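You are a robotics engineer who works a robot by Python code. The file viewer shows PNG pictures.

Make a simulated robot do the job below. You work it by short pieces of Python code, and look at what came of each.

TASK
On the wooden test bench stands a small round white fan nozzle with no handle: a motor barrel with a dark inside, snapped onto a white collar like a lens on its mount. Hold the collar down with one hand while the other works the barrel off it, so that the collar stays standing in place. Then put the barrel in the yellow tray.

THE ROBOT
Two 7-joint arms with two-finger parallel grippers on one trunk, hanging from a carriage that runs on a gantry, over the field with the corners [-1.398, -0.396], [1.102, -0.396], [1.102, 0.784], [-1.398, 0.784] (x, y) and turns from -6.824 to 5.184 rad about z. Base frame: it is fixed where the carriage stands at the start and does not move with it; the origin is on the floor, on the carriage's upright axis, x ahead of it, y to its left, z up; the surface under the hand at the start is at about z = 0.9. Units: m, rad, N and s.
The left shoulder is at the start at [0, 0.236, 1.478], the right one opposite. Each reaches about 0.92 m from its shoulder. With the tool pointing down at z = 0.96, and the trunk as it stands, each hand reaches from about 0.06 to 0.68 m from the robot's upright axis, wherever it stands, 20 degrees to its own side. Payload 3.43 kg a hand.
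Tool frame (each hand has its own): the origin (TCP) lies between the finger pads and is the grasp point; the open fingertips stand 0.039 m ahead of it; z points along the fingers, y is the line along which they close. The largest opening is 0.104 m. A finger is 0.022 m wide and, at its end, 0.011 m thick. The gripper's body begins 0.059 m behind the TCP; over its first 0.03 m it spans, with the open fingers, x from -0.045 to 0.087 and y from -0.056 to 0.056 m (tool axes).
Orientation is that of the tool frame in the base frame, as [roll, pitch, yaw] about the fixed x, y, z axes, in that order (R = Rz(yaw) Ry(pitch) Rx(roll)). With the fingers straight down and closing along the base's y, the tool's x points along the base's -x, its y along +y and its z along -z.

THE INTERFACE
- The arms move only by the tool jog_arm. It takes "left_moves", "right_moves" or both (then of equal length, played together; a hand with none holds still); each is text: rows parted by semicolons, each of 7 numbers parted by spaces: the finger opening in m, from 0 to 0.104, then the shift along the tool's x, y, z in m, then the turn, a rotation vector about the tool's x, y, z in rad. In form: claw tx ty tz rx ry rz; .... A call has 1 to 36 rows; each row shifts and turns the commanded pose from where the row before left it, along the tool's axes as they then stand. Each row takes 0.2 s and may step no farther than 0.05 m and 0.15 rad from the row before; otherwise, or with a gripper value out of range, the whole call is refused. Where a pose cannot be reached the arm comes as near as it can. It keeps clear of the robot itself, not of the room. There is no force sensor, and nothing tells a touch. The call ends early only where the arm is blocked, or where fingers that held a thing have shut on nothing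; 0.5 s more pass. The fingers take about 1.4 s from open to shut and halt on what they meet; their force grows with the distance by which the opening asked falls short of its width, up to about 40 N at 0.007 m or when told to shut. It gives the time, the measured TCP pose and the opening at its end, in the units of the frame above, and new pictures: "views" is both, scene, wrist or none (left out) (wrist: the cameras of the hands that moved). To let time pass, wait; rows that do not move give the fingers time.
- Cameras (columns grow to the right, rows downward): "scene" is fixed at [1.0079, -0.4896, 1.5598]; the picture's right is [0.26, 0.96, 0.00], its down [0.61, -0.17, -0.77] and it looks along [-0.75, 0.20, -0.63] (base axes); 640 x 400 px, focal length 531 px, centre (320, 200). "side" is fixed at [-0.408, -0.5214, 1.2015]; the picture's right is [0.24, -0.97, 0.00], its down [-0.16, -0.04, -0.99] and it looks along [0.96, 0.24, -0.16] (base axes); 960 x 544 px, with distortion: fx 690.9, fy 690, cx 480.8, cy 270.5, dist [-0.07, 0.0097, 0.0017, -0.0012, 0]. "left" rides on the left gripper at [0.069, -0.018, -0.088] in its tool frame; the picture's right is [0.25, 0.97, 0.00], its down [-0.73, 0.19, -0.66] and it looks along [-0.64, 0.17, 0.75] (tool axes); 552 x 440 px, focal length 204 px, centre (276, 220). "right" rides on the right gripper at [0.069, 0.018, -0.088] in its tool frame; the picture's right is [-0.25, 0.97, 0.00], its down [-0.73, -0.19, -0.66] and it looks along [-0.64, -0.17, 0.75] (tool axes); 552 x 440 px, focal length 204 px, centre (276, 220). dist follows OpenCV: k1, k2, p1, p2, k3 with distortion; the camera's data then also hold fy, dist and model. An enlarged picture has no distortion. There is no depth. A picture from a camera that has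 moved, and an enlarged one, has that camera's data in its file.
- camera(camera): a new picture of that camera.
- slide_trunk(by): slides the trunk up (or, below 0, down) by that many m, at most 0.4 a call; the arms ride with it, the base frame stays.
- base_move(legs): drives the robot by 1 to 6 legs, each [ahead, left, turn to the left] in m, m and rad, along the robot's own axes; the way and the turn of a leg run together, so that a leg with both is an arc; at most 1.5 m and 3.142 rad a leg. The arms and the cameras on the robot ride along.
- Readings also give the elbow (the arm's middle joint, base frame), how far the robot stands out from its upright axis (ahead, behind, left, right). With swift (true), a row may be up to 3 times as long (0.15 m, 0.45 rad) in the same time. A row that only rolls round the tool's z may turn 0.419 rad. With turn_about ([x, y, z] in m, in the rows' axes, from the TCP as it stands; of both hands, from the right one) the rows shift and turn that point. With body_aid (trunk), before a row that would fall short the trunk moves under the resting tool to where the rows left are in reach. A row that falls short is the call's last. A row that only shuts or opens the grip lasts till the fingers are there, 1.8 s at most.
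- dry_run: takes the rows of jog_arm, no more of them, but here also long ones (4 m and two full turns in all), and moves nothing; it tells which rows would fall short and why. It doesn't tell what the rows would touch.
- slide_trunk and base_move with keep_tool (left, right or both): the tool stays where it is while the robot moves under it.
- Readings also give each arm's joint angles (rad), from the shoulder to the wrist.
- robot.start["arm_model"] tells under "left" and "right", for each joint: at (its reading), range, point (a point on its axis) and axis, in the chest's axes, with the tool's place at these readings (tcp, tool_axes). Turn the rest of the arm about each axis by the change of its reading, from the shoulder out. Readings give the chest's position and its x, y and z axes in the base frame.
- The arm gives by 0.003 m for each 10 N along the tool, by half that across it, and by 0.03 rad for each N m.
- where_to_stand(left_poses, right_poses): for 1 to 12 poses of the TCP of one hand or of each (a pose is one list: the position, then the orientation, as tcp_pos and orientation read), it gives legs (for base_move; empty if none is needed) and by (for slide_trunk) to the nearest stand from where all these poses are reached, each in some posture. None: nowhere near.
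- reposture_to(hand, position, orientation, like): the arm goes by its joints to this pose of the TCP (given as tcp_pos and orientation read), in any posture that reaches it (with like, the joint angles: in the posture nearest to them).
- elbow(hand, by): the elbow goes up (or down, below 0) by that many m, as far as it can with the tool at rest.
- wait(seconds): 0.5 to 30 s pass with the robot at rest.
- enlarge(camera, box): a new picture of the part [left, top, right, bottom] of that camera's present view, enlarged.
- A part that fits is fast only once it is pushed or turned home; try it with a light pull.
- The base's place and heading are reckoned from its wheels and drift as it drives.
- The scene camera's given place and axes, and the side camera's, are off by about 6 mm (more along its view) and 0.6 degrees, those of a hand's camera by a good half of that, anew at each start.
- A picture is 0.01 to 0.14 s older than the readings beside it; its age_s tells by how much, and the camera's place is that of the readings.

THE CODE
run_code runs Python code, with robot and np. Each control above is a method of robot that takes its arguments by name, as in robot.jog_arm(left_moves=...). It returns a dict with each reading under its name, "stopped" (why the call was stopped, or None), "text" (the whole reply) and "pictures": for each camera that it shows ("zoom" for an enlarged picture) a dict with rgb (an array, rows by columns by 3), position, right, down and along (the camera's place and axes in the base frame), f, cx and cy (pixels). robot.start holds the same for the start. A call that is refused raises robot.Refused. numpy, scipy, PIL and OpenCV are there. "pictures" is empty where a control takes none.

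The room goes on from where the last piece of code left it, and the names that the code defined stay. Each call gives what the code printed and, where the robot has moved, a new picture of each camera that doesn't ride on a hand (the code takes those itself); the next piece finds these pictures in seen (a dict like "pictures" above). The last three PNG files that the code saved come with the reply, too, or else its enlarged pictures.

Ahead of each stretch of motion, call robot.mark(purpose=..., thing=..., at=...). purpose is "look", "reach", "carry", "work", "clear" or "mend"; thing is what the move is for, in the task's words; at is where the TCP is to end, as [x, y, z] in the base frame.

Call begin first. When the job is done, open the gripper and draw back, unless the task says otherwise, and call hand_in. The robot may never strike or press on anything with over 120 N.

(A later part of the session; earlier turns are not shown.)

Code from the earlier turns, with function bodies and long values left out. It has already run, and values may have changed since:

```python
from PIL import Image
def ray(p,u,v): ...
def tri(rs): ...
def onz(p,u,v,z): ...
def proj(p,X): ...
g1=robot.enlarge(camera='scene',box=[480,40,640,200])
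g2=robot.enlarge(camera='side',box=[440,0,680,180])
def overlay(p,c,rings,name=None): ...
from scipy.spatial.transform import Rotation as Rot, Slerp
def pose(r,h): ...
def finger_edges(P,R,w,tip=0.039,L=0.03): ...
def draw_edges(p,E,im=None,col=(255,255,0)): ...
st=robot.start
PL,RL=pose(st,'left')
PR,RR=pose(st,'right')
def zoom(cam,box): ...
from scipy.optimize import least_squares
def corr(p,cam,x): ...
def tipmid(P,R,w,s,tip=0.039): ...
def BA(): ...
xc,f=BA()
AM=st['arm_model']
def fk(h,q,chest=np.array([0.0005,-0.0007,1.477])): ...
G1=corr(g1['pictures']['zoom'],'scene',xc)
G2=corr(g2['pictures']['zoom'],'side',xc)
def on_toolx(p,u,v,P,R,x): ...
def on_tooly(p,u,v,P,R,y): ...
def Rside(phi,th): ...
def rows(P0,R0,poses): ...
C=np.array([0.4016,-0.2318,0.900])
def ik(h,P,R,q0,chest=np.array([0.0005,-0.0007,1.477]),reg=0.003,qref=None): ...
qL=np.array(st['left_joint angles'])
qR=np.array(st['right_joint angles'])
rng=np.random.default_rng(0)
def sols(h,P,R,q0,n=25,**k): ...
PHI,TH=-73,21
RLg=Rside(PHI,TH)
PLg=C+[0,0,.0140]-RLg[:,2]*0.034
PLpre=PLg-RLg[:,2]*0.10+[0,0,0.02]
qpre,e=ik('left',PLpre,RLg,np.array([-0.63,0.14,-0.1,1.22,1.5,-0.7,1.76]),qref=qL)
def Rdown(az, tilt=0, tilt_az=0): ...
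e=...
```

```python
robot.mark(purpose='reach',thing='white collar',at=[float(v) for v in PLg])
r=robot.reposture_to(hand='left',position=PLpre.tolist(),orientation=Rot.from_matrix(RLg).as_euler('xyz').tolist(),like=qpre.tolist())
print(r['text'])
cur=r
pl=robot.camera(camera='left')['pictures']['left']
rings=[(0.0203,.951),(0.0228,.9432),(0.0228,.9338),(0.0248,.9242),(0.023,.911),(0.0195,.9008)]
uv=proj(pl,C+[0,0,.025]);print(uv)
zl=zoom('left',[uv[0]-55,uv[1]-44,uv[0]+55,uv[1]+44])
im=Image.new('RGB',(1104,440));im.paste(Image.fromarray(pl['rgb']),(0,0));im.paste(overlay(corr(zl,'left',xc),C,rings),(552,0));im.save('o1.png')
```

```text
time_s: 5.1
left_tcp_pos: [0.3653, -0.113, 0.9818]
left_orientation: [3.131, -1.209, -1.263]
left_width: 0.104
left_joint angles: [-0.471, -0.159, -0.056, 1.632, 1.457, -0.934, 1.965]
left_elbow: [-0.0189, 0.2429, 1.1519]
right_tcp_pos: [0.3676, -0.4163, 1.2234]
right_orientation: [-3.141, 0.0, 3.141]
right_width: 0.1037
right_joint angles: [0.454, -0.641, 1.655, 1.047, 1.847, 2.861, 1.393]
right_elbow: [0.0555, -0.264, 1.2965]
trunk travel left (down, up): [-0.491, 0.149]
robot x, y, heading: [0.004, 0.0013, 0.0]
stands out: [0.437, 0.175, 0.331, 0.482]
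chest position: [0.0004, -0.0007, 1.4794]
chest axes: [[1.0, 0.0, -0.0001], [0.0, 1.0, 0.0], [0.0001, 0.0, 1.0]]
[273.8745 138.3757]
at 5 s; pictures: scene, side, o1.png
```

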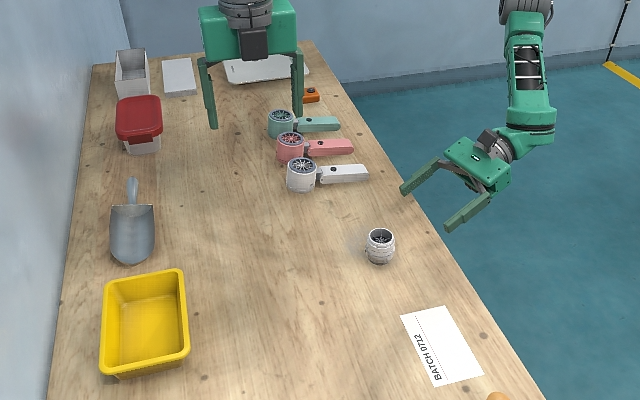

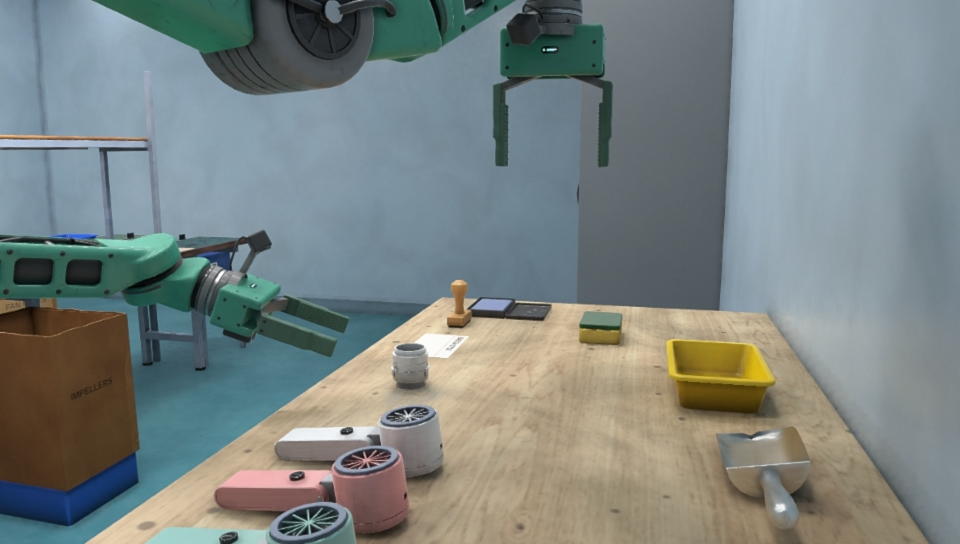

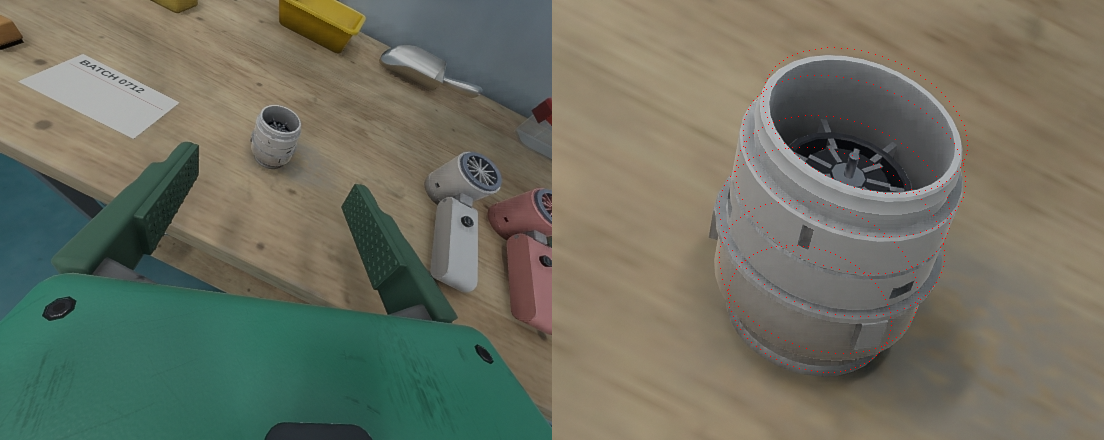

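```python
def ease(n): 
    t=np.arange(1,n+1)/n; return t*t*(3-2*t)
def bez(pts,t):
    pts=[np.array(p,float) for p in pts]
    while len(pts)>1: pts=[a*(1-t)+b*t for a,b in zip(pts,pts[1:])]
    return pts[0]
def path(pts,R0,R1,w0,w1,n):
    sl=Slerp([0,1],Rot.from_matrix([R0,R1]))
    return [(w0+(w1-w0)*t,bez(pts,t),sl(t).as_matrix()) for t in ease(n)]
C=np.array([0.4016,-0.2310,0.900])
PL,RL=pose(cur,'left');PR,RR=pose(cur,'right')
PLg=C+[0,0,.0140]-RLg[:,2]*0.034
PL1=PLg-RLg[:,2]*0.035+[0,0,.004]
RRg=Rdown(172)
PR1=C+[0,0,.035+.039+.06]
lp=path([PL,PL1-RLg[:,2]*.03,PL1],RL,RLg,.068,.068,10)
rp=path([PR,PR1+[0,-0.01,.11],PR1],RR,RRg,.064,.064,10)
robot.mark(purpose='reach',thing='white collar and motor barrel',at=[float(v) for v in PLg])
cur=robot.jog_arm(left_moves=rows(PL,RL,lp),right_moves=rows(PR,RR,rp),views='wrist')
print(cur['text']);print(PL1,PR1)
cmdL=(PL1,RLg);cmdR=(PR1,RRg)
def both_edges(r):
    return finger_edges(*pose(r,'left'),r['left_width'])+finger_edges(*pose(r,'right'),r['right_width'])
def view(cam,X,half,r=None,ring=True):
    p=corr(robot.camera(camera=cam)['pictures'][cam],cam,xc);h,w=p['rgb'].shape[:2]
    u,v=proj(p,X);z=zoom(cam,[u-half,v-half*h/w,u+half,v+half*h/w]);q=corr(z,cam,xc)
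    im=overlay(q,C,rings if ring else [])
    if r is not None: im=draw_edges(q,both_edges(r),im)
    return z,im
vd,i1=view('side',C+[0,0.02,.06],100,cur);vs,i2=view('scene',C+[0,0.02,.04],64,cur)
vl,i3=view('left',C+[0,0.01,.03],90,cur);vr,i4=view('right',C+[0,0,.06],90,cur)
i1.save('o1.png');i2.resize((1280,800),Image.LANCZOS).save('o2.png')
im=Image.new('RGB',(1104,440));im.paste(i3,(0,0));im.paste(i4,(552,0));im.save('o3.png')
```

```text
time_s: 7.5
left_tcp_pos: [0.3823, -0.1685, 0.9427]
left_orientation: [-3.139, -1.201, -1.274]
left_width: 0.068
left_joint angles: [-0.583, 0.024, -0.086, 1.381, 1.489, -0.773, 1.836]
left_elbow: [0.0283, 0.216, 1.148]
right_tcp_pos: [0.4026, -0.2296, 1.0361]
right_orientation: [-3.141, -0.001, 3.005]
right_width: 0.064
right_joint angles: [-0.016, -0.501, 0.956, 1.333, 2.335, 2.244, 2.487]
right_elbow: [0.0273, -0.2367, 1.2059]
left joints allow a turn about the tool's z of: [4.712, -1.222]
right joints allow a turn about the tool's z of: [0.524, -5.585]
trunk travel left (down, up): [-0.491, 0.149]
robot x, y, heading: [0.004, 0.0013, 0.0]
stands out: [0.467, 0.149, 0.334, 0.308]
chest position: [0.0, -0.0001, 1.4741]
chest axes: [[1.0, 0.0, 0.0], [0.0, 1.0, 0.0], [0.0, 0.0, 1.0]]
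[ 0.3828 -0.1694  0.9427] [ 0.4016 -0.231   1.034 ]
at 8 s; pictures: scene, side, o1.png, o2.png, o3.png
```

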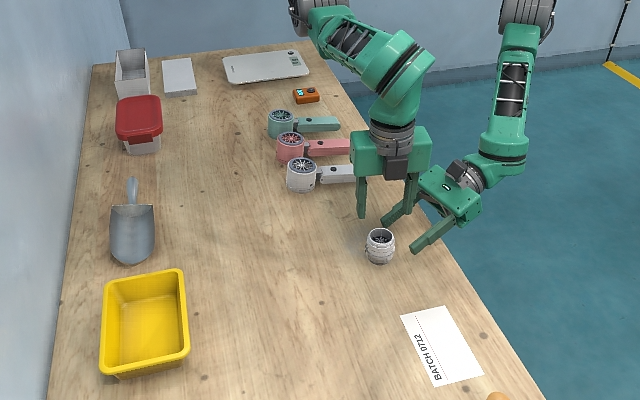

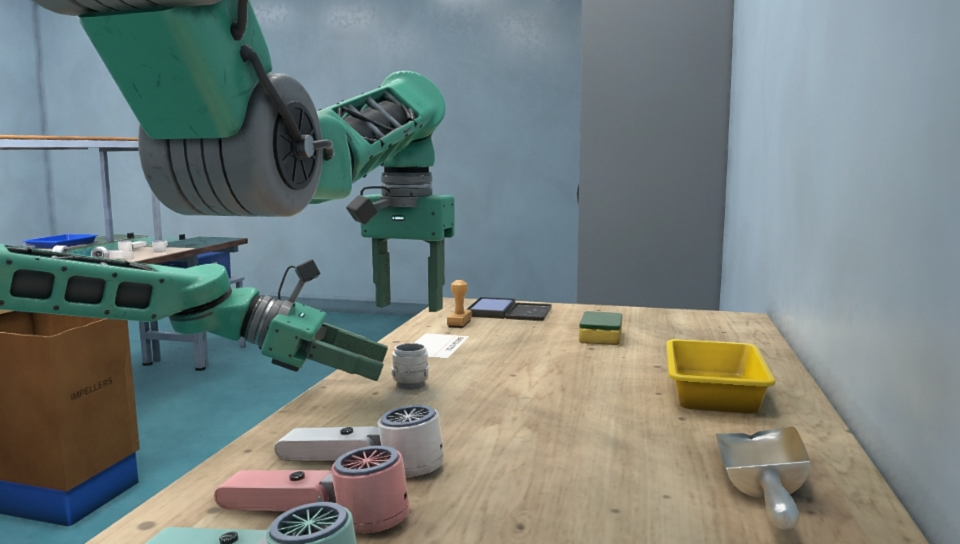

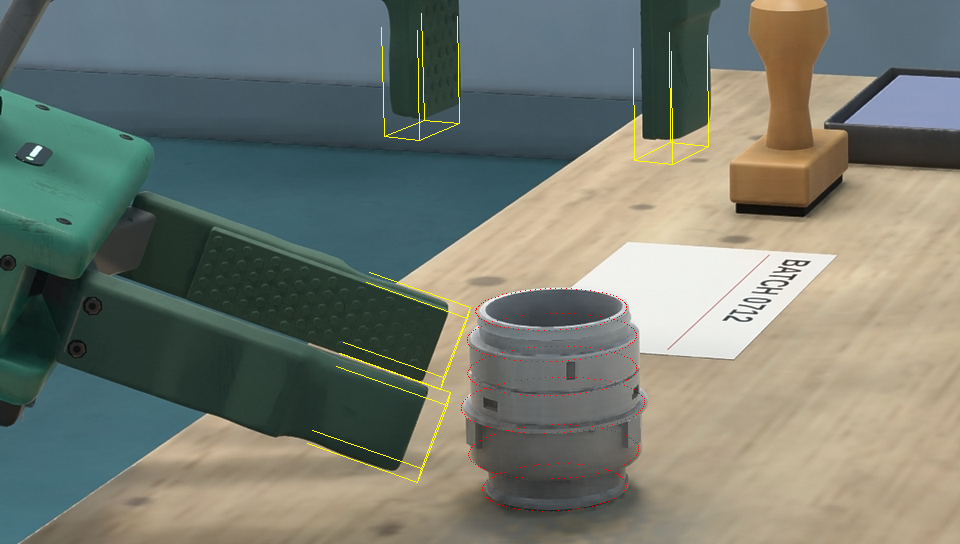

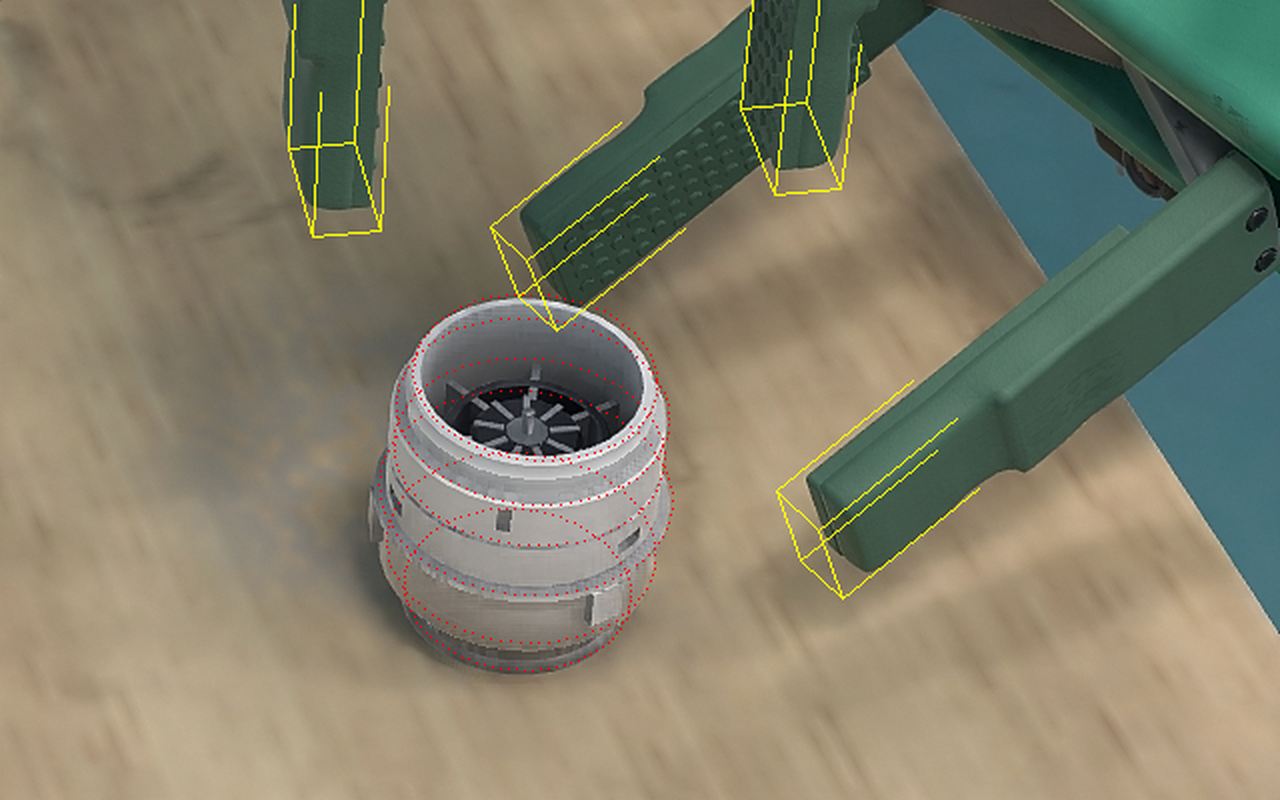

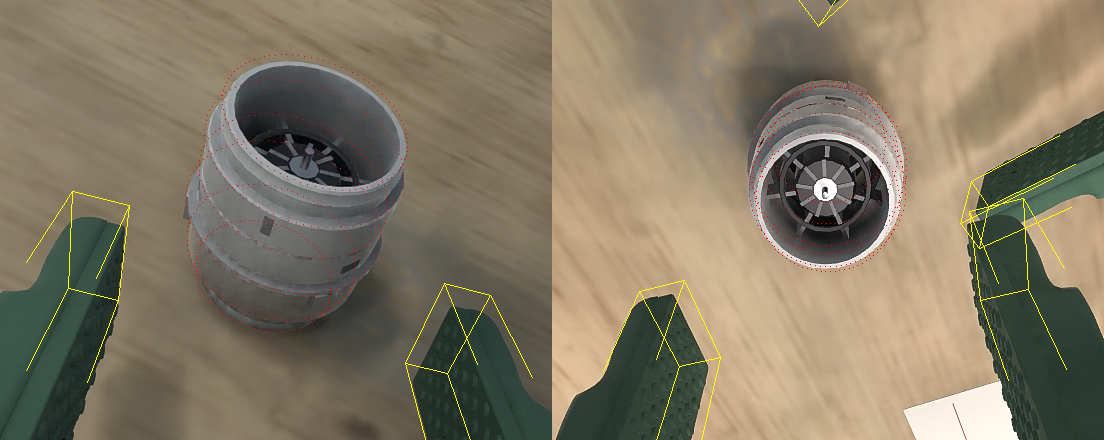

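```python
def tipz(w): return 0.039-0.32*(0.104-w)/2
def both_edges(r):
    return sum([finger_edges(*pose(r,h),r[h+'_width'],tipz(r[h+'_width'])) for h in ('left','right')],[])
C=np.array([0.4016,-0.2315,0.900])
def four(r,X=None,hs=(80,54,80,80),ring=True,fing=True):
    X=C+[0,0.005,.035] if X is None else X
    o={};ims=[]
    for cam,h in zip(['side','scene','left','right'],hs):
        o[cam],i=view(cam,X,h,r if fing else None,ring);ims.append(i)
    ims[0].save('o1.png');ims[1].resize((960,600),Image.LANCZOS).save('o2.png')
    im=Image.new('RGB',(1104,440));im.paste(ims[2],(0,0));im.paste(ims[3],(552,0));im.save('o3.png')
    return o
o=four(cur,C+[0,0.015,.052],hs=(85,60,90,90))
PL,RL=pose(cur,'left');PR,RR=pose(cur,'right')
PLg=C+[0,0,.0150]-RLg[:,2]*0.0245
PRg=C+[0,0,.036+tipz(.045)]
r=robot.dry_run(left_moves=rows(PL,RL,[(.06,PLg,RLg),(.049,PLg,RLg),(.049,PLg,RLg),(.049,PLg,RLg),(.049,PLg,RLg)]),
  right_moves=rows(PR,RR,[(.064,PR,RR),(.064,PRg,RRg),(.045,PRg,Rdown(222)),(.045,PRg,Rdown(150)),(.045,PRg+[0,0,.06],Rdown(200))]))
print(r['text'])
```

```text
every row is in reach
at 8 s; pictures: scene, side, o1.png, o2.png, o3.png
```

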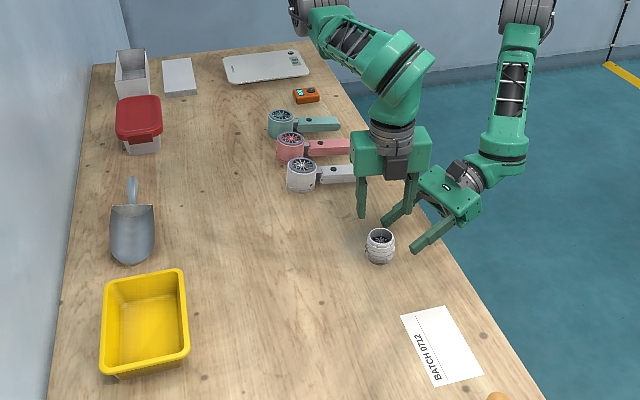

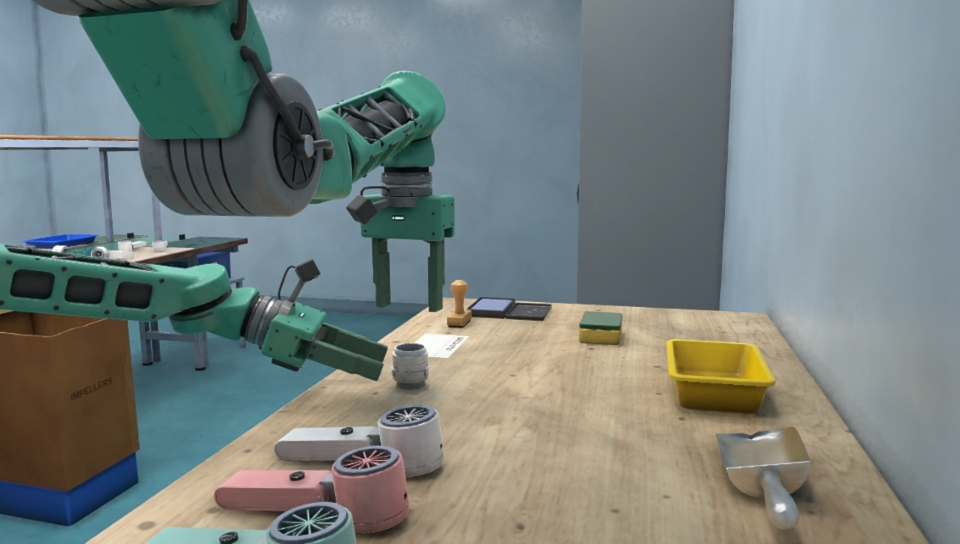

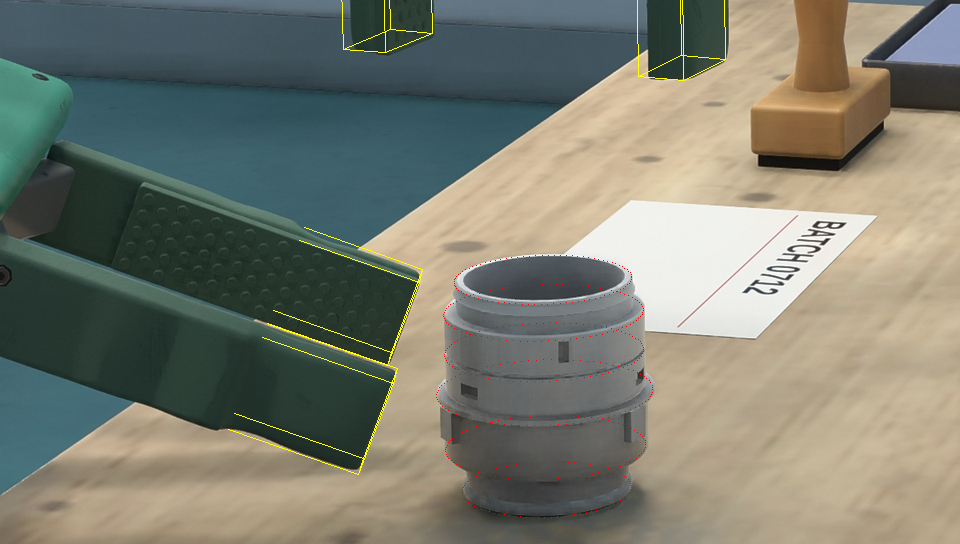

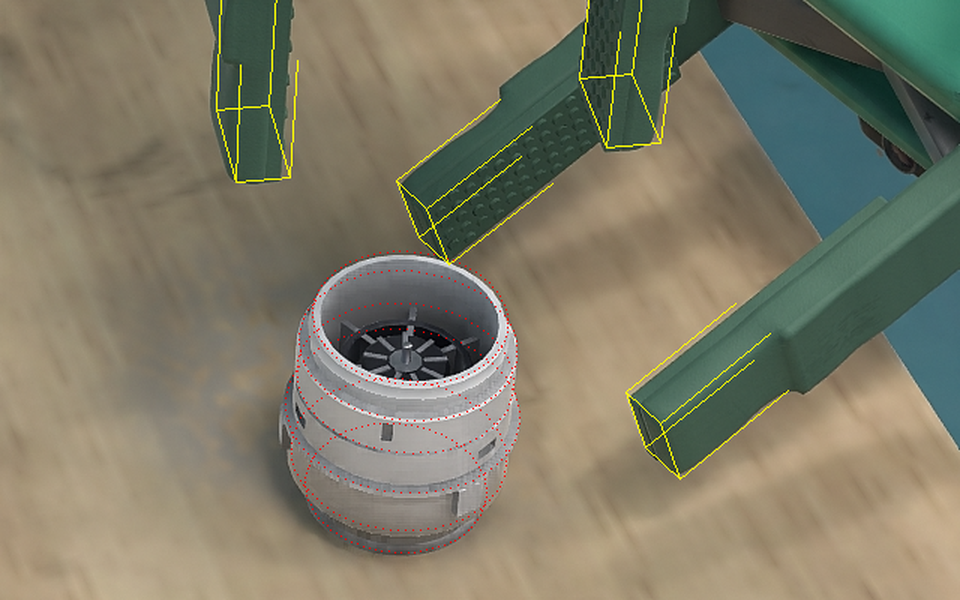

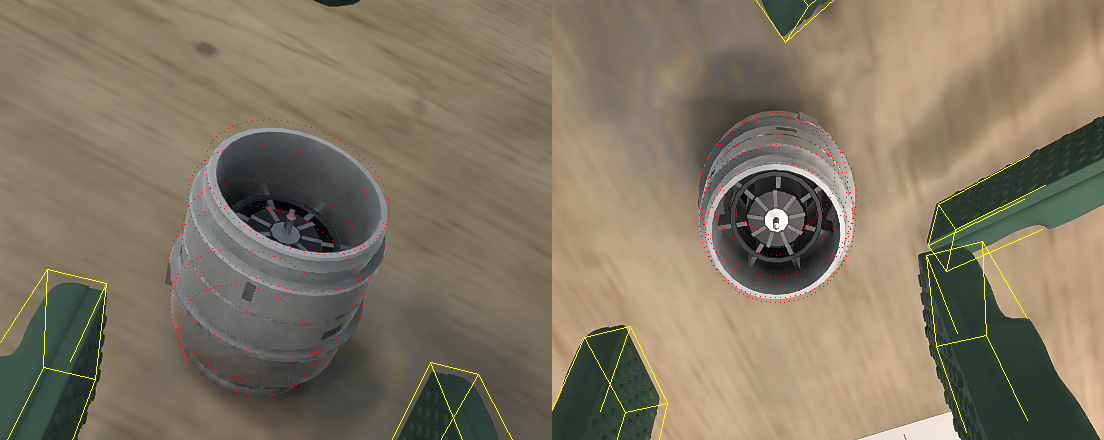

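```python
robot.mark(purpose='reach',thing='white collar',at=[float(v) for v in PLg])
lp=path([PL,PLg],RL,RLg,.068,.060,6)+[(.052,PLg,RLg),(.038,PLg,RLg)]
cur=robot.jog_arm(left_moves=rows(PL,RL,lp))
print(cur['text']);print(PLg)
o=four(cur)
```

```text
time_s: 10.6
left_tcp_pos: [0.3953, -0.2085, 0.9227]
left_orientation: [-3.138, -1.201, -1.285]
left_width: 0.0498
left_joint angles: [-0.642, 0.185, -0.12, 1.178, 1.571, -0.696, 1.703]
left_elbow: [0.0622, 0.1915, 1.1581]
right_tcp_pos: [0.4024, -0.2294, 1.0362]
right_orientation: [-3.141, -0.001, 3.005]
right_width: 0.064
right_joint angles: [-0.016, -0.501, 0.956, 1.333, 2.335, 2.244, 2.489]
right_elbow: [0.0273, -0.2367, 1.2059]
left joints allow a turn about the tool's z of: [4.538, -1.396]
trunk travel left (down, up): [-0.491, 0.149]
robot x, y, heading: [0.004, 0.0013, 0.0]
stands out: [0.466, 0.149, 0.335, 0.308]
chest position: [0.0, -0.0001, 1.4741]
chest axes: [[1.0, 0.0, 0.0], [0.0, 1.0, 0.0], [0.0, 0.0, 1.0]]
[ 0.3949 -0.2096  0.9238]
at 11 s; pictures: scene, side, o1.png, o2.png, o3.png
```

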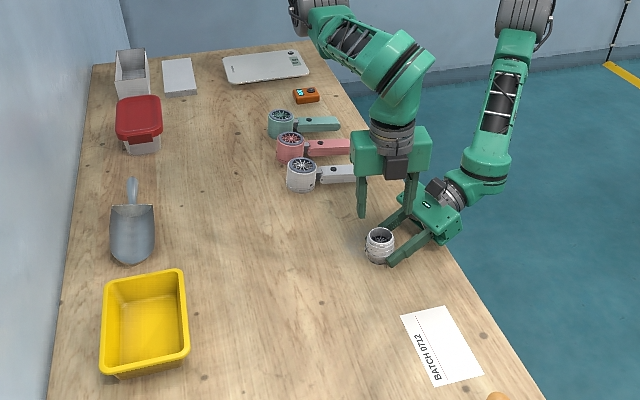

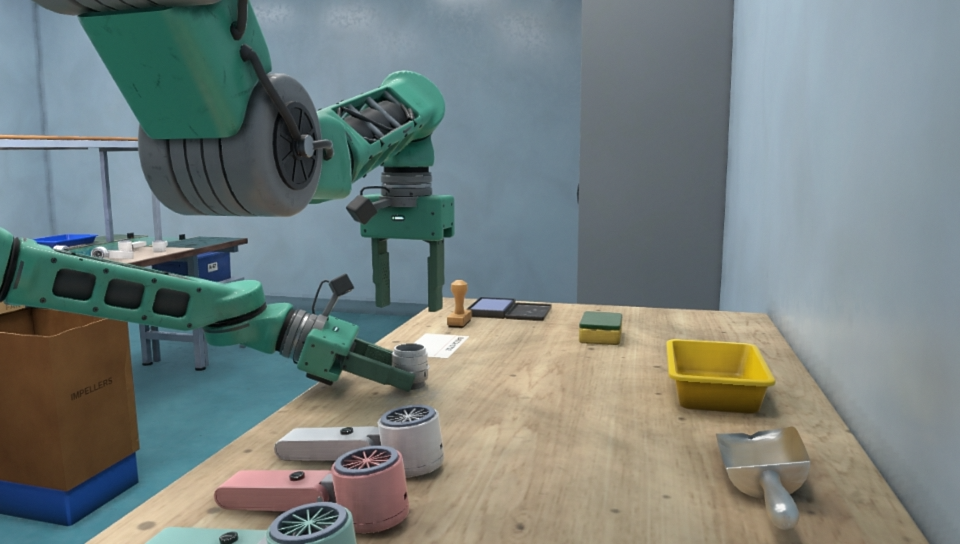

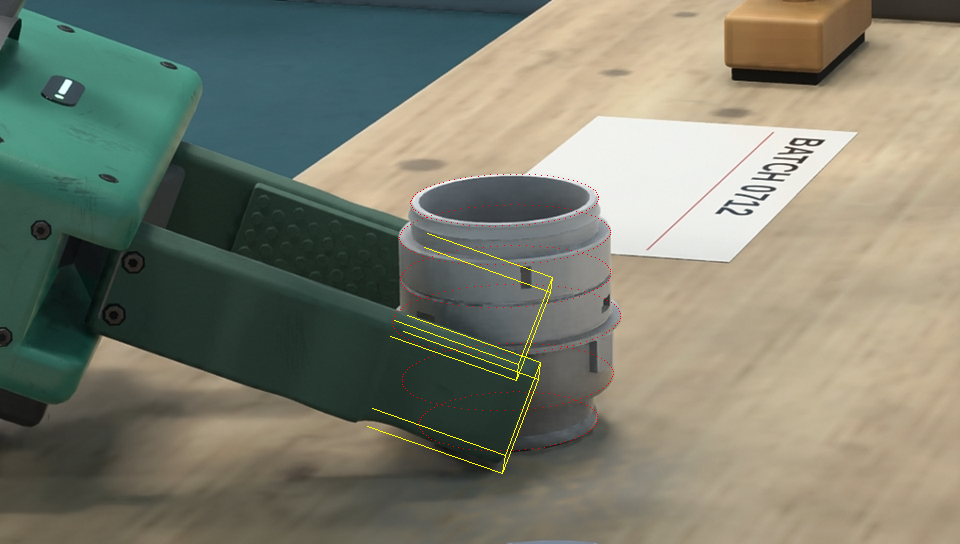

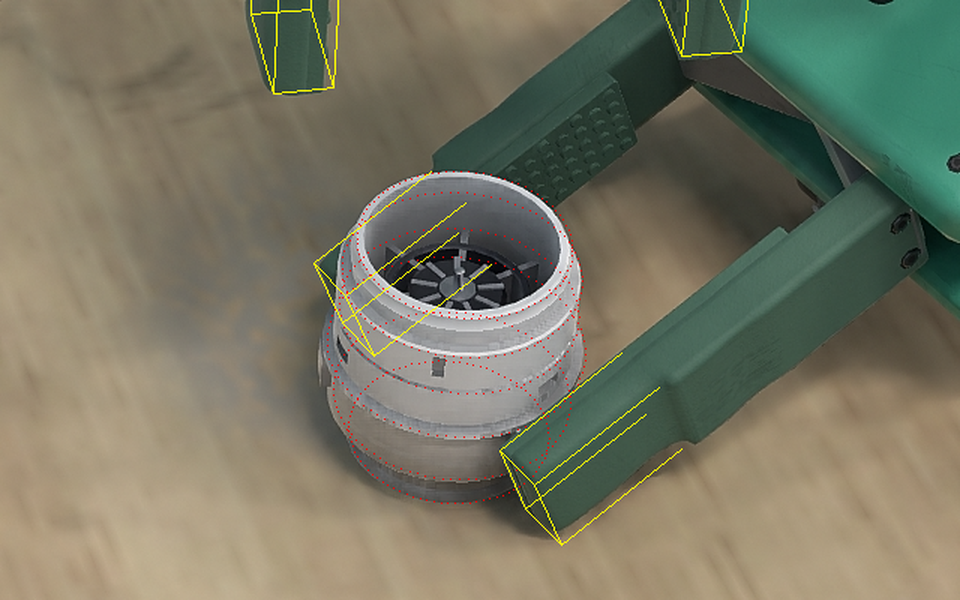

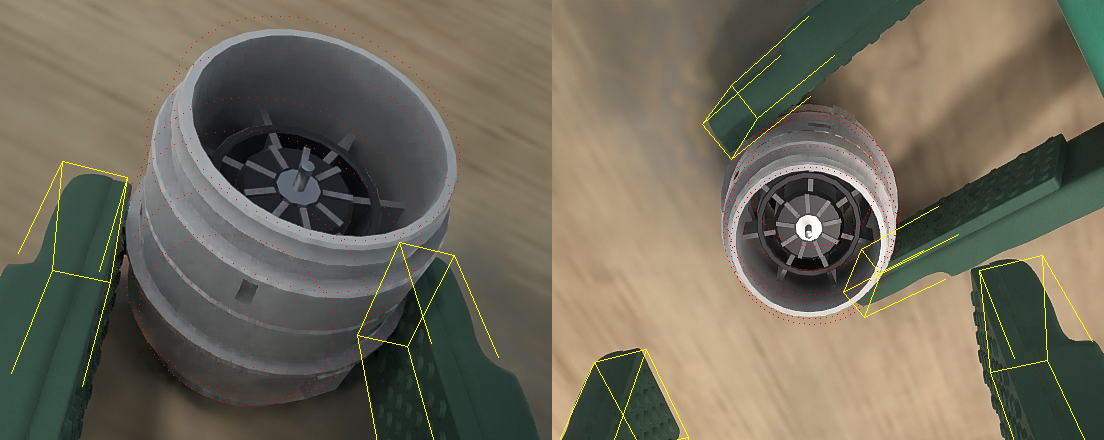

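```python
PR,RR=pose(cur,'right')
PRg=np.array([0.4014,-0.2308,0.9355+tipz(.045)])
robot.mark(purpose='reach',thing='motor barrel',at=[float(v) for v in PRg])
rp=path([PR,PRg+[0,0,.035],PRg],RR,RR,.064,.056,7)+[(.049,PRg,RR),(.034,PRg,RR)]
cur=robot.jog_arm(right_moves=rows(PR,RR,rp))
print(cur['text']);print(PRg)
o=four(cur)
```

```text
time_s: 13.2
left_tcp_pos: [0.3953, -0.2089, 0.9227]
left_orientation: [3.141, -1.203, -1.284]
left_width: 0.0498
left_joint angles: [-0.642, 0.187, -0.12, 1.176, 1.574, -0.698, 1.703]
left_elbow: [0.0622, 0.1915, 1.1581]
right_tcp_pos: [0.4011, -0.2312, 0.963]
right_orientation: [3.138, -0.004, 3.0]
right_width: 0.0455
right_joint angles: [-0.009, -0.433, 0.789, 1.285, 2.475, 2.014, 2.623]
right_elbow: [0.0228, -0.2385, 1.1901]
right joints allow a turn about the tool's z of: [0.349, -5.76]
trunk travel left (down, up): [-0.491, 0.149]
robot x, y, heading: [0.004, 0.0013, 0.0]
stands out: [0.464, 0.137, 0.335, 0.307]
chest position: [0.0, -0.0001, 1.474]
chest axes: [[1.0, 0.0, 0.0], [0.0, 1.0, 0.0], [0.0, 0.0, 1.0]]
[ 0.4014 -0.2308  0.9651]
at 13 s; pictures: scene, side, o1.png, o2.png, o3.png
```

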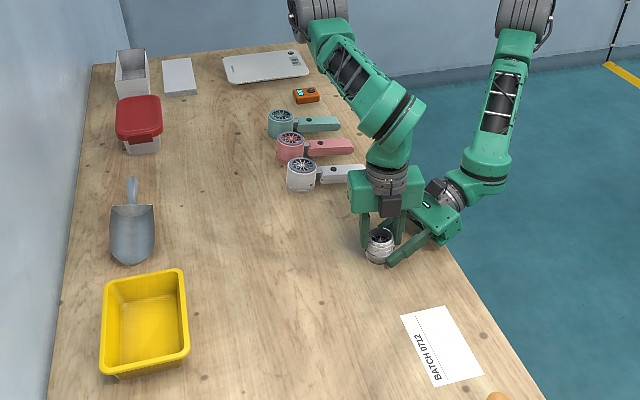

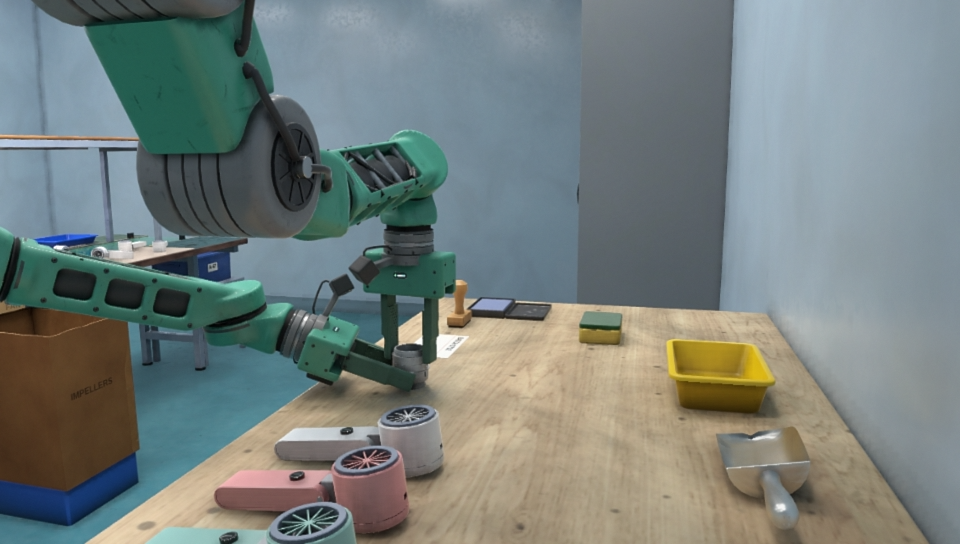

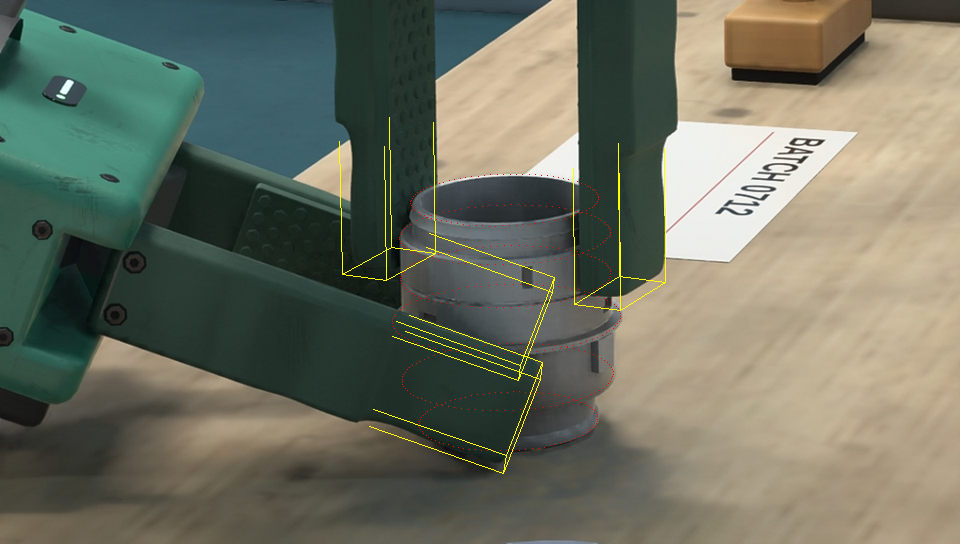

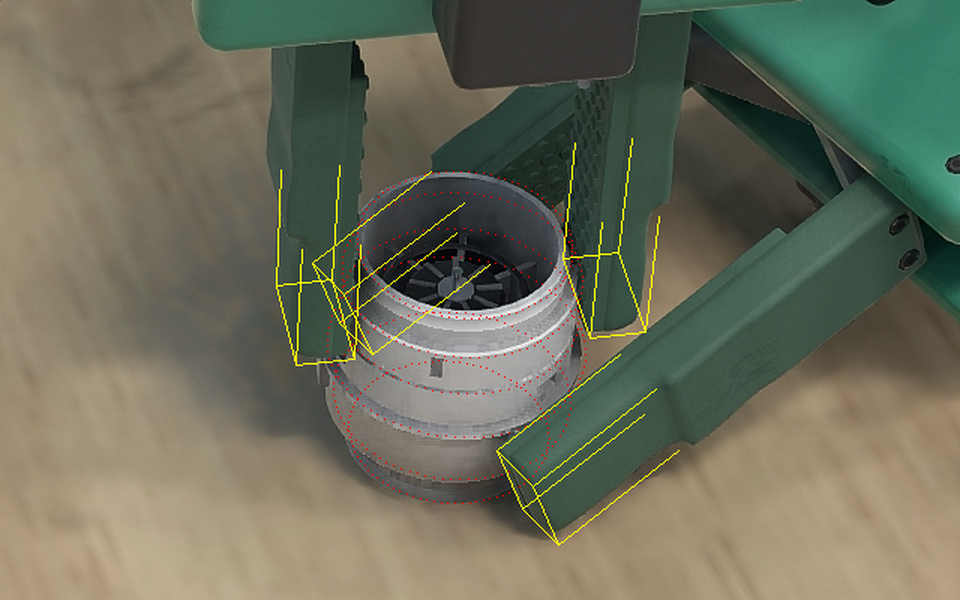

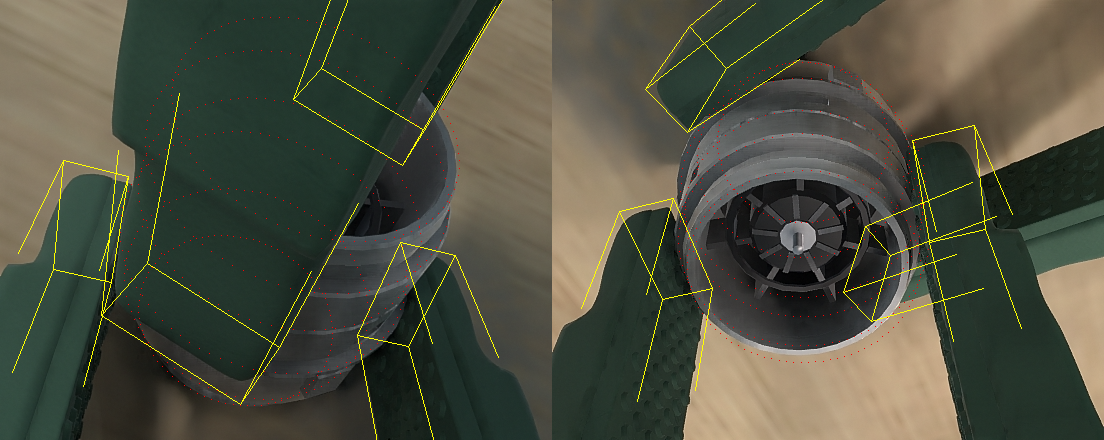

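```python
o0=four(cur,ring=False,fing=False)
PL,RL=pose(cur,'left');PR,RR=pose(cur,'right')
robot.mark(purpose='work',thing='motor barrel',at=[float(v) for v in PR+[0,0,.002]])
dl=RL.T@np.array([0,0,-0.001])/3
lrow='0.038 %.5f %.5f %.5f 0 0 0'%tuple(dl)
cur=robot.jog_arm(left_moves='; '.join([lrow]*3),right_moves='; '.join(['0.034 0 0 -0.0005 0 0 -0.087']*3))
print(cur['text'])
o=four(cur,ring=False,fing=False)
def cmp(o0,o):
    A=np.hstack([o0['side']['rgb'][120:520,290:730],o['side']['rgb'][120:520,290:730]])
    Image.fromarray(A).resize((1320,600),Image.LANCZOS).save('o1.png')
    A=np.hstack([o0['scene']['rgb'][90:380,160:460],o['scene']['rgb'][90:380,160:460]])
    Image.fromarray(A).resize((1200,580),Image.LANCZOS).save('o2.png')
    A=np.vstack([np.hstack([o0[k]['rgb'],o[k]['rgb']]) for k in ('left','right')])
    Image.fromarray(A).save('o3.png')
cmp(o0,o)
```

```text
time_s: 14.2
left_tcp_pos: [0.3954, -0.2096, 0.9232]
left_orientation: [-3.136, -1.207, -1.271]
left_width: 0.0498
left_joint angles: [-0.651, 0.18, -0.12, 1.183, 1.573, -0.668, 1.698]
left_elbow: [0.0593, 0.1895, 1.1556]
right_tcp_pos: [0.4023, -0.2312, 0.9643]
right_orientation: [3.141, 0.002, -3.036]
right_width: 0.0455
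right_joint angles: [-0.01, -0.442, 0.805, 1.276, 2.477, 2.005, 2.381]
right_elbow: [0.0216, -0.2352, 1.1908]
left joints allow a turn about the tool's z of: [4.538, -1.396]
right joints allow a turn about the tool's z of: [0.698, -5.411]
trunk travel left (down, up): [-0.491, 0.149]
robot x, y, heading: [0.004, 0.0013, 0.0]
stands out: [0.464, 0.139, 0.335, 0.308]
chest position: [0.0001, -0.0001, 1.4741]
chest axes: [[1.0, 0.0, 0.0001], [0.0, 1.0, 0.0], [-0.0001, 0.0, 1.0]]
at 14 s; pictures: scene, side, o1.png, o2.png, o3.png
```

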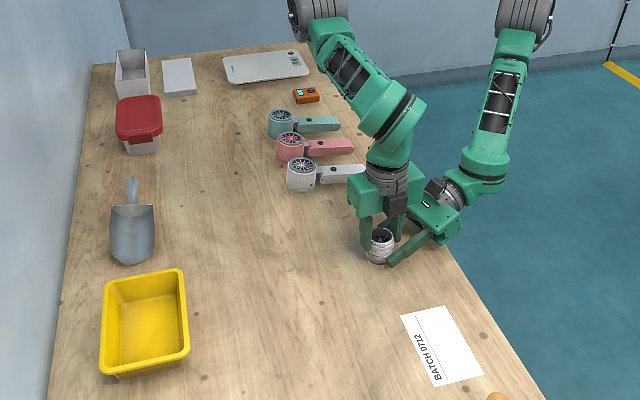

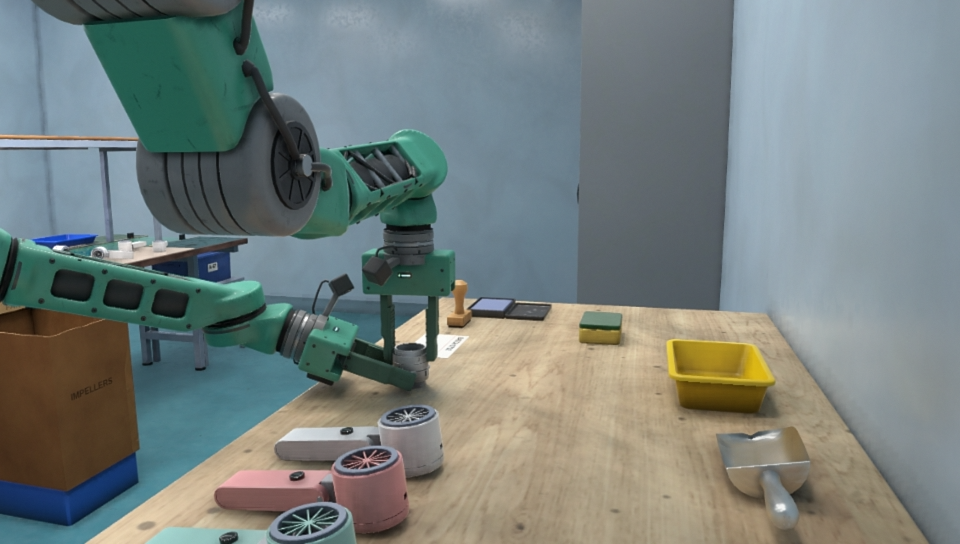

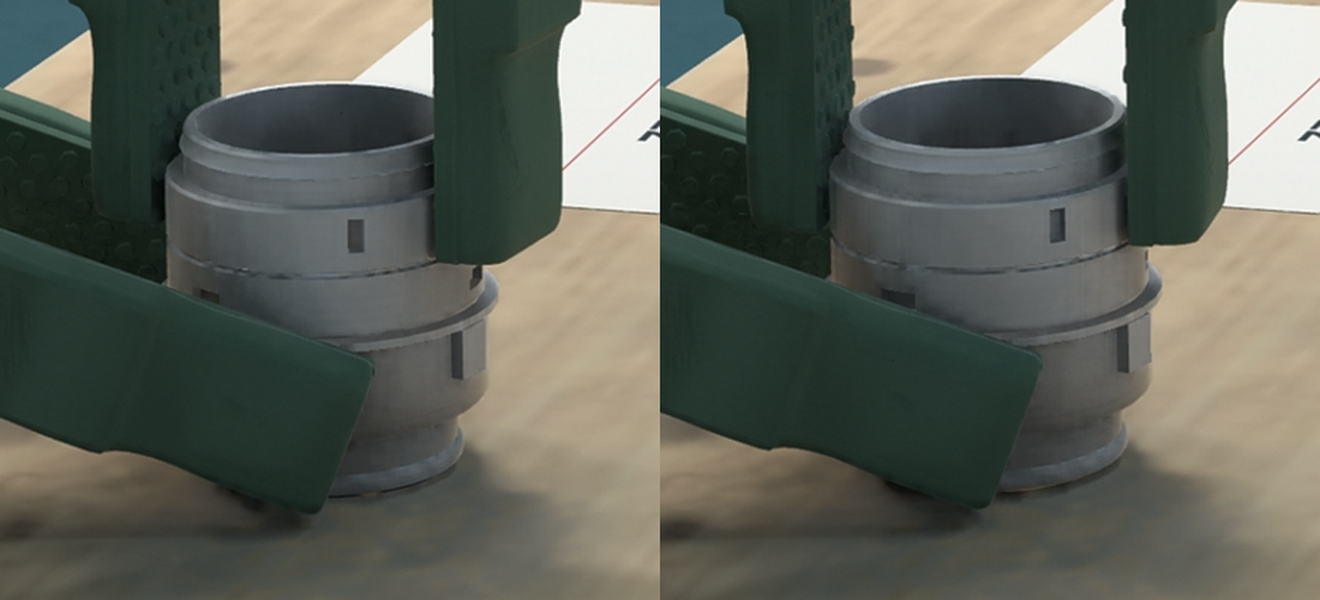

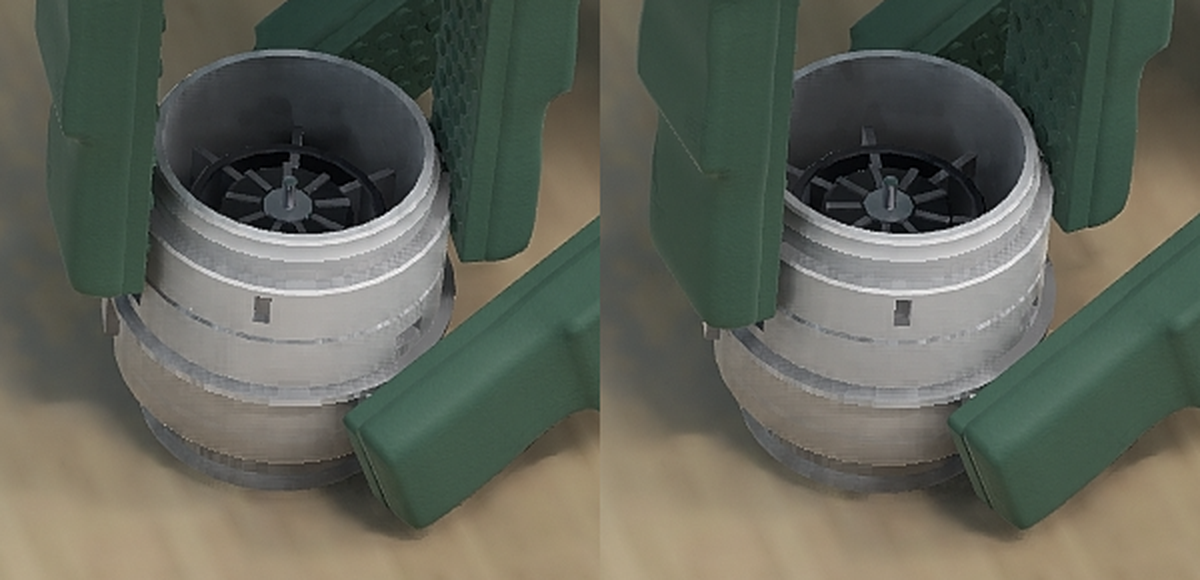

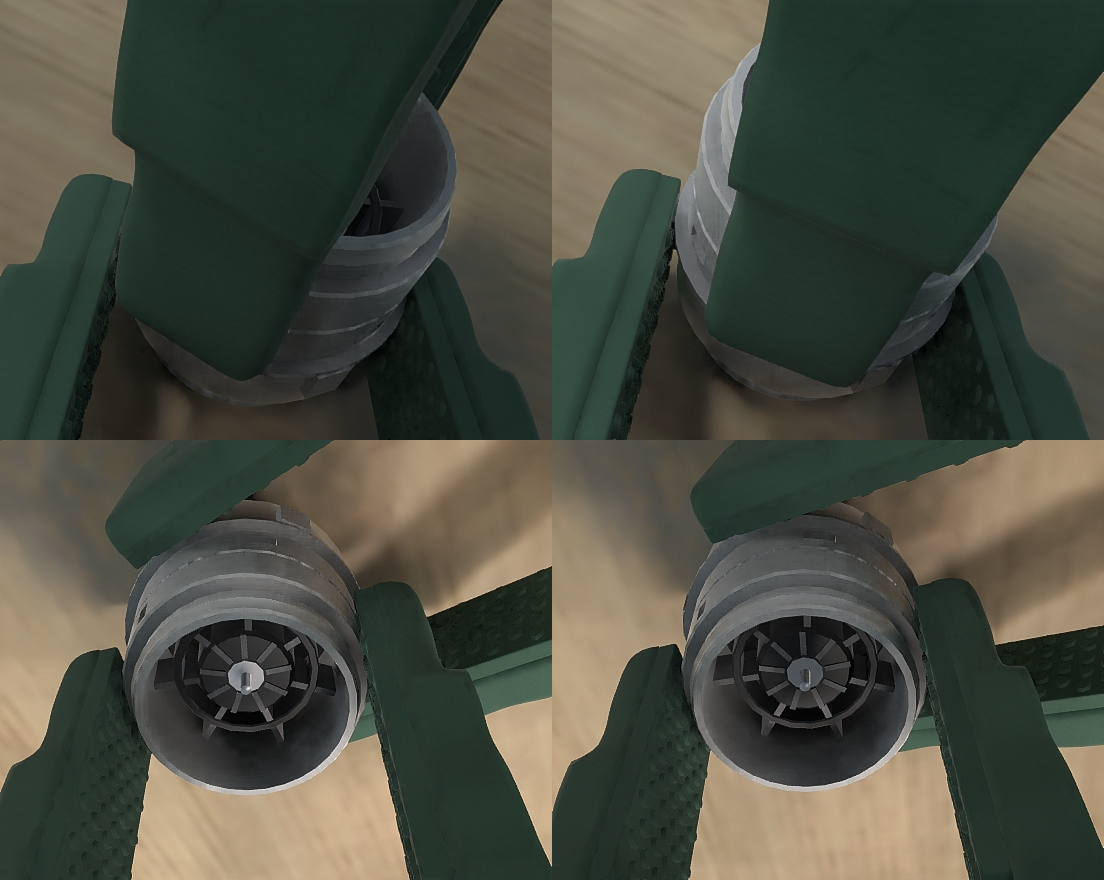

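```python
o1=o
cur=robot.jog_arm(left_moves='; '.join([lrow]*3),right_moves='; '.join(['0.034 0 0 0 0 0 -0.08']*3))
print(cur['text'])
o=four(cur,ring=False,fing=False);cmp(o1,o)
```

```text
time_s: 15.2
left_tcp_pos: [0.3954, -0.21, 0.9227]
left_orientation: [-3.137, -1.204, -1.272]
left_width: 0.0498
left_joint angles: [-0.651, 0.182, -0.12, 1.18, 1.573, -0.672, 1.696]
left_elbow: [0.0623, 0.1887, 1.1543]
right_tcp_pos: [0.4025, -0.2314, 0.9646]
right_orientation: [3.136, -0.003, -2.786]
right_width: 0.0455
right_joint angles: [-0.007, -0.445, 0.822, 1.258, 2.482, 2.007, 2.129]
right_elbow: [0.0249, -0.2355, 1.1926]
left joints allow a turn about the tool's z of: [4.538, -1.396]
right joints allow a turn about the tool's z of: [0.873, -5.236]
trunk travel left (down, up): [-0.491, 0.149]
robot x, y, heading: [0.004, 0.0013, 0.0]
stands out: [0.465, 0.139, 0.335, 0.307]
chest position: [0.0, -0.0002, 1.4741]
chest axes: [[1.0, 0.0, 0.0], [0.0, 1.0, -0.0001], [0.0, 0.0001, 1.0]]
at 15 s; pictures: scene, side, o1.png, o2.png, o3.png
```

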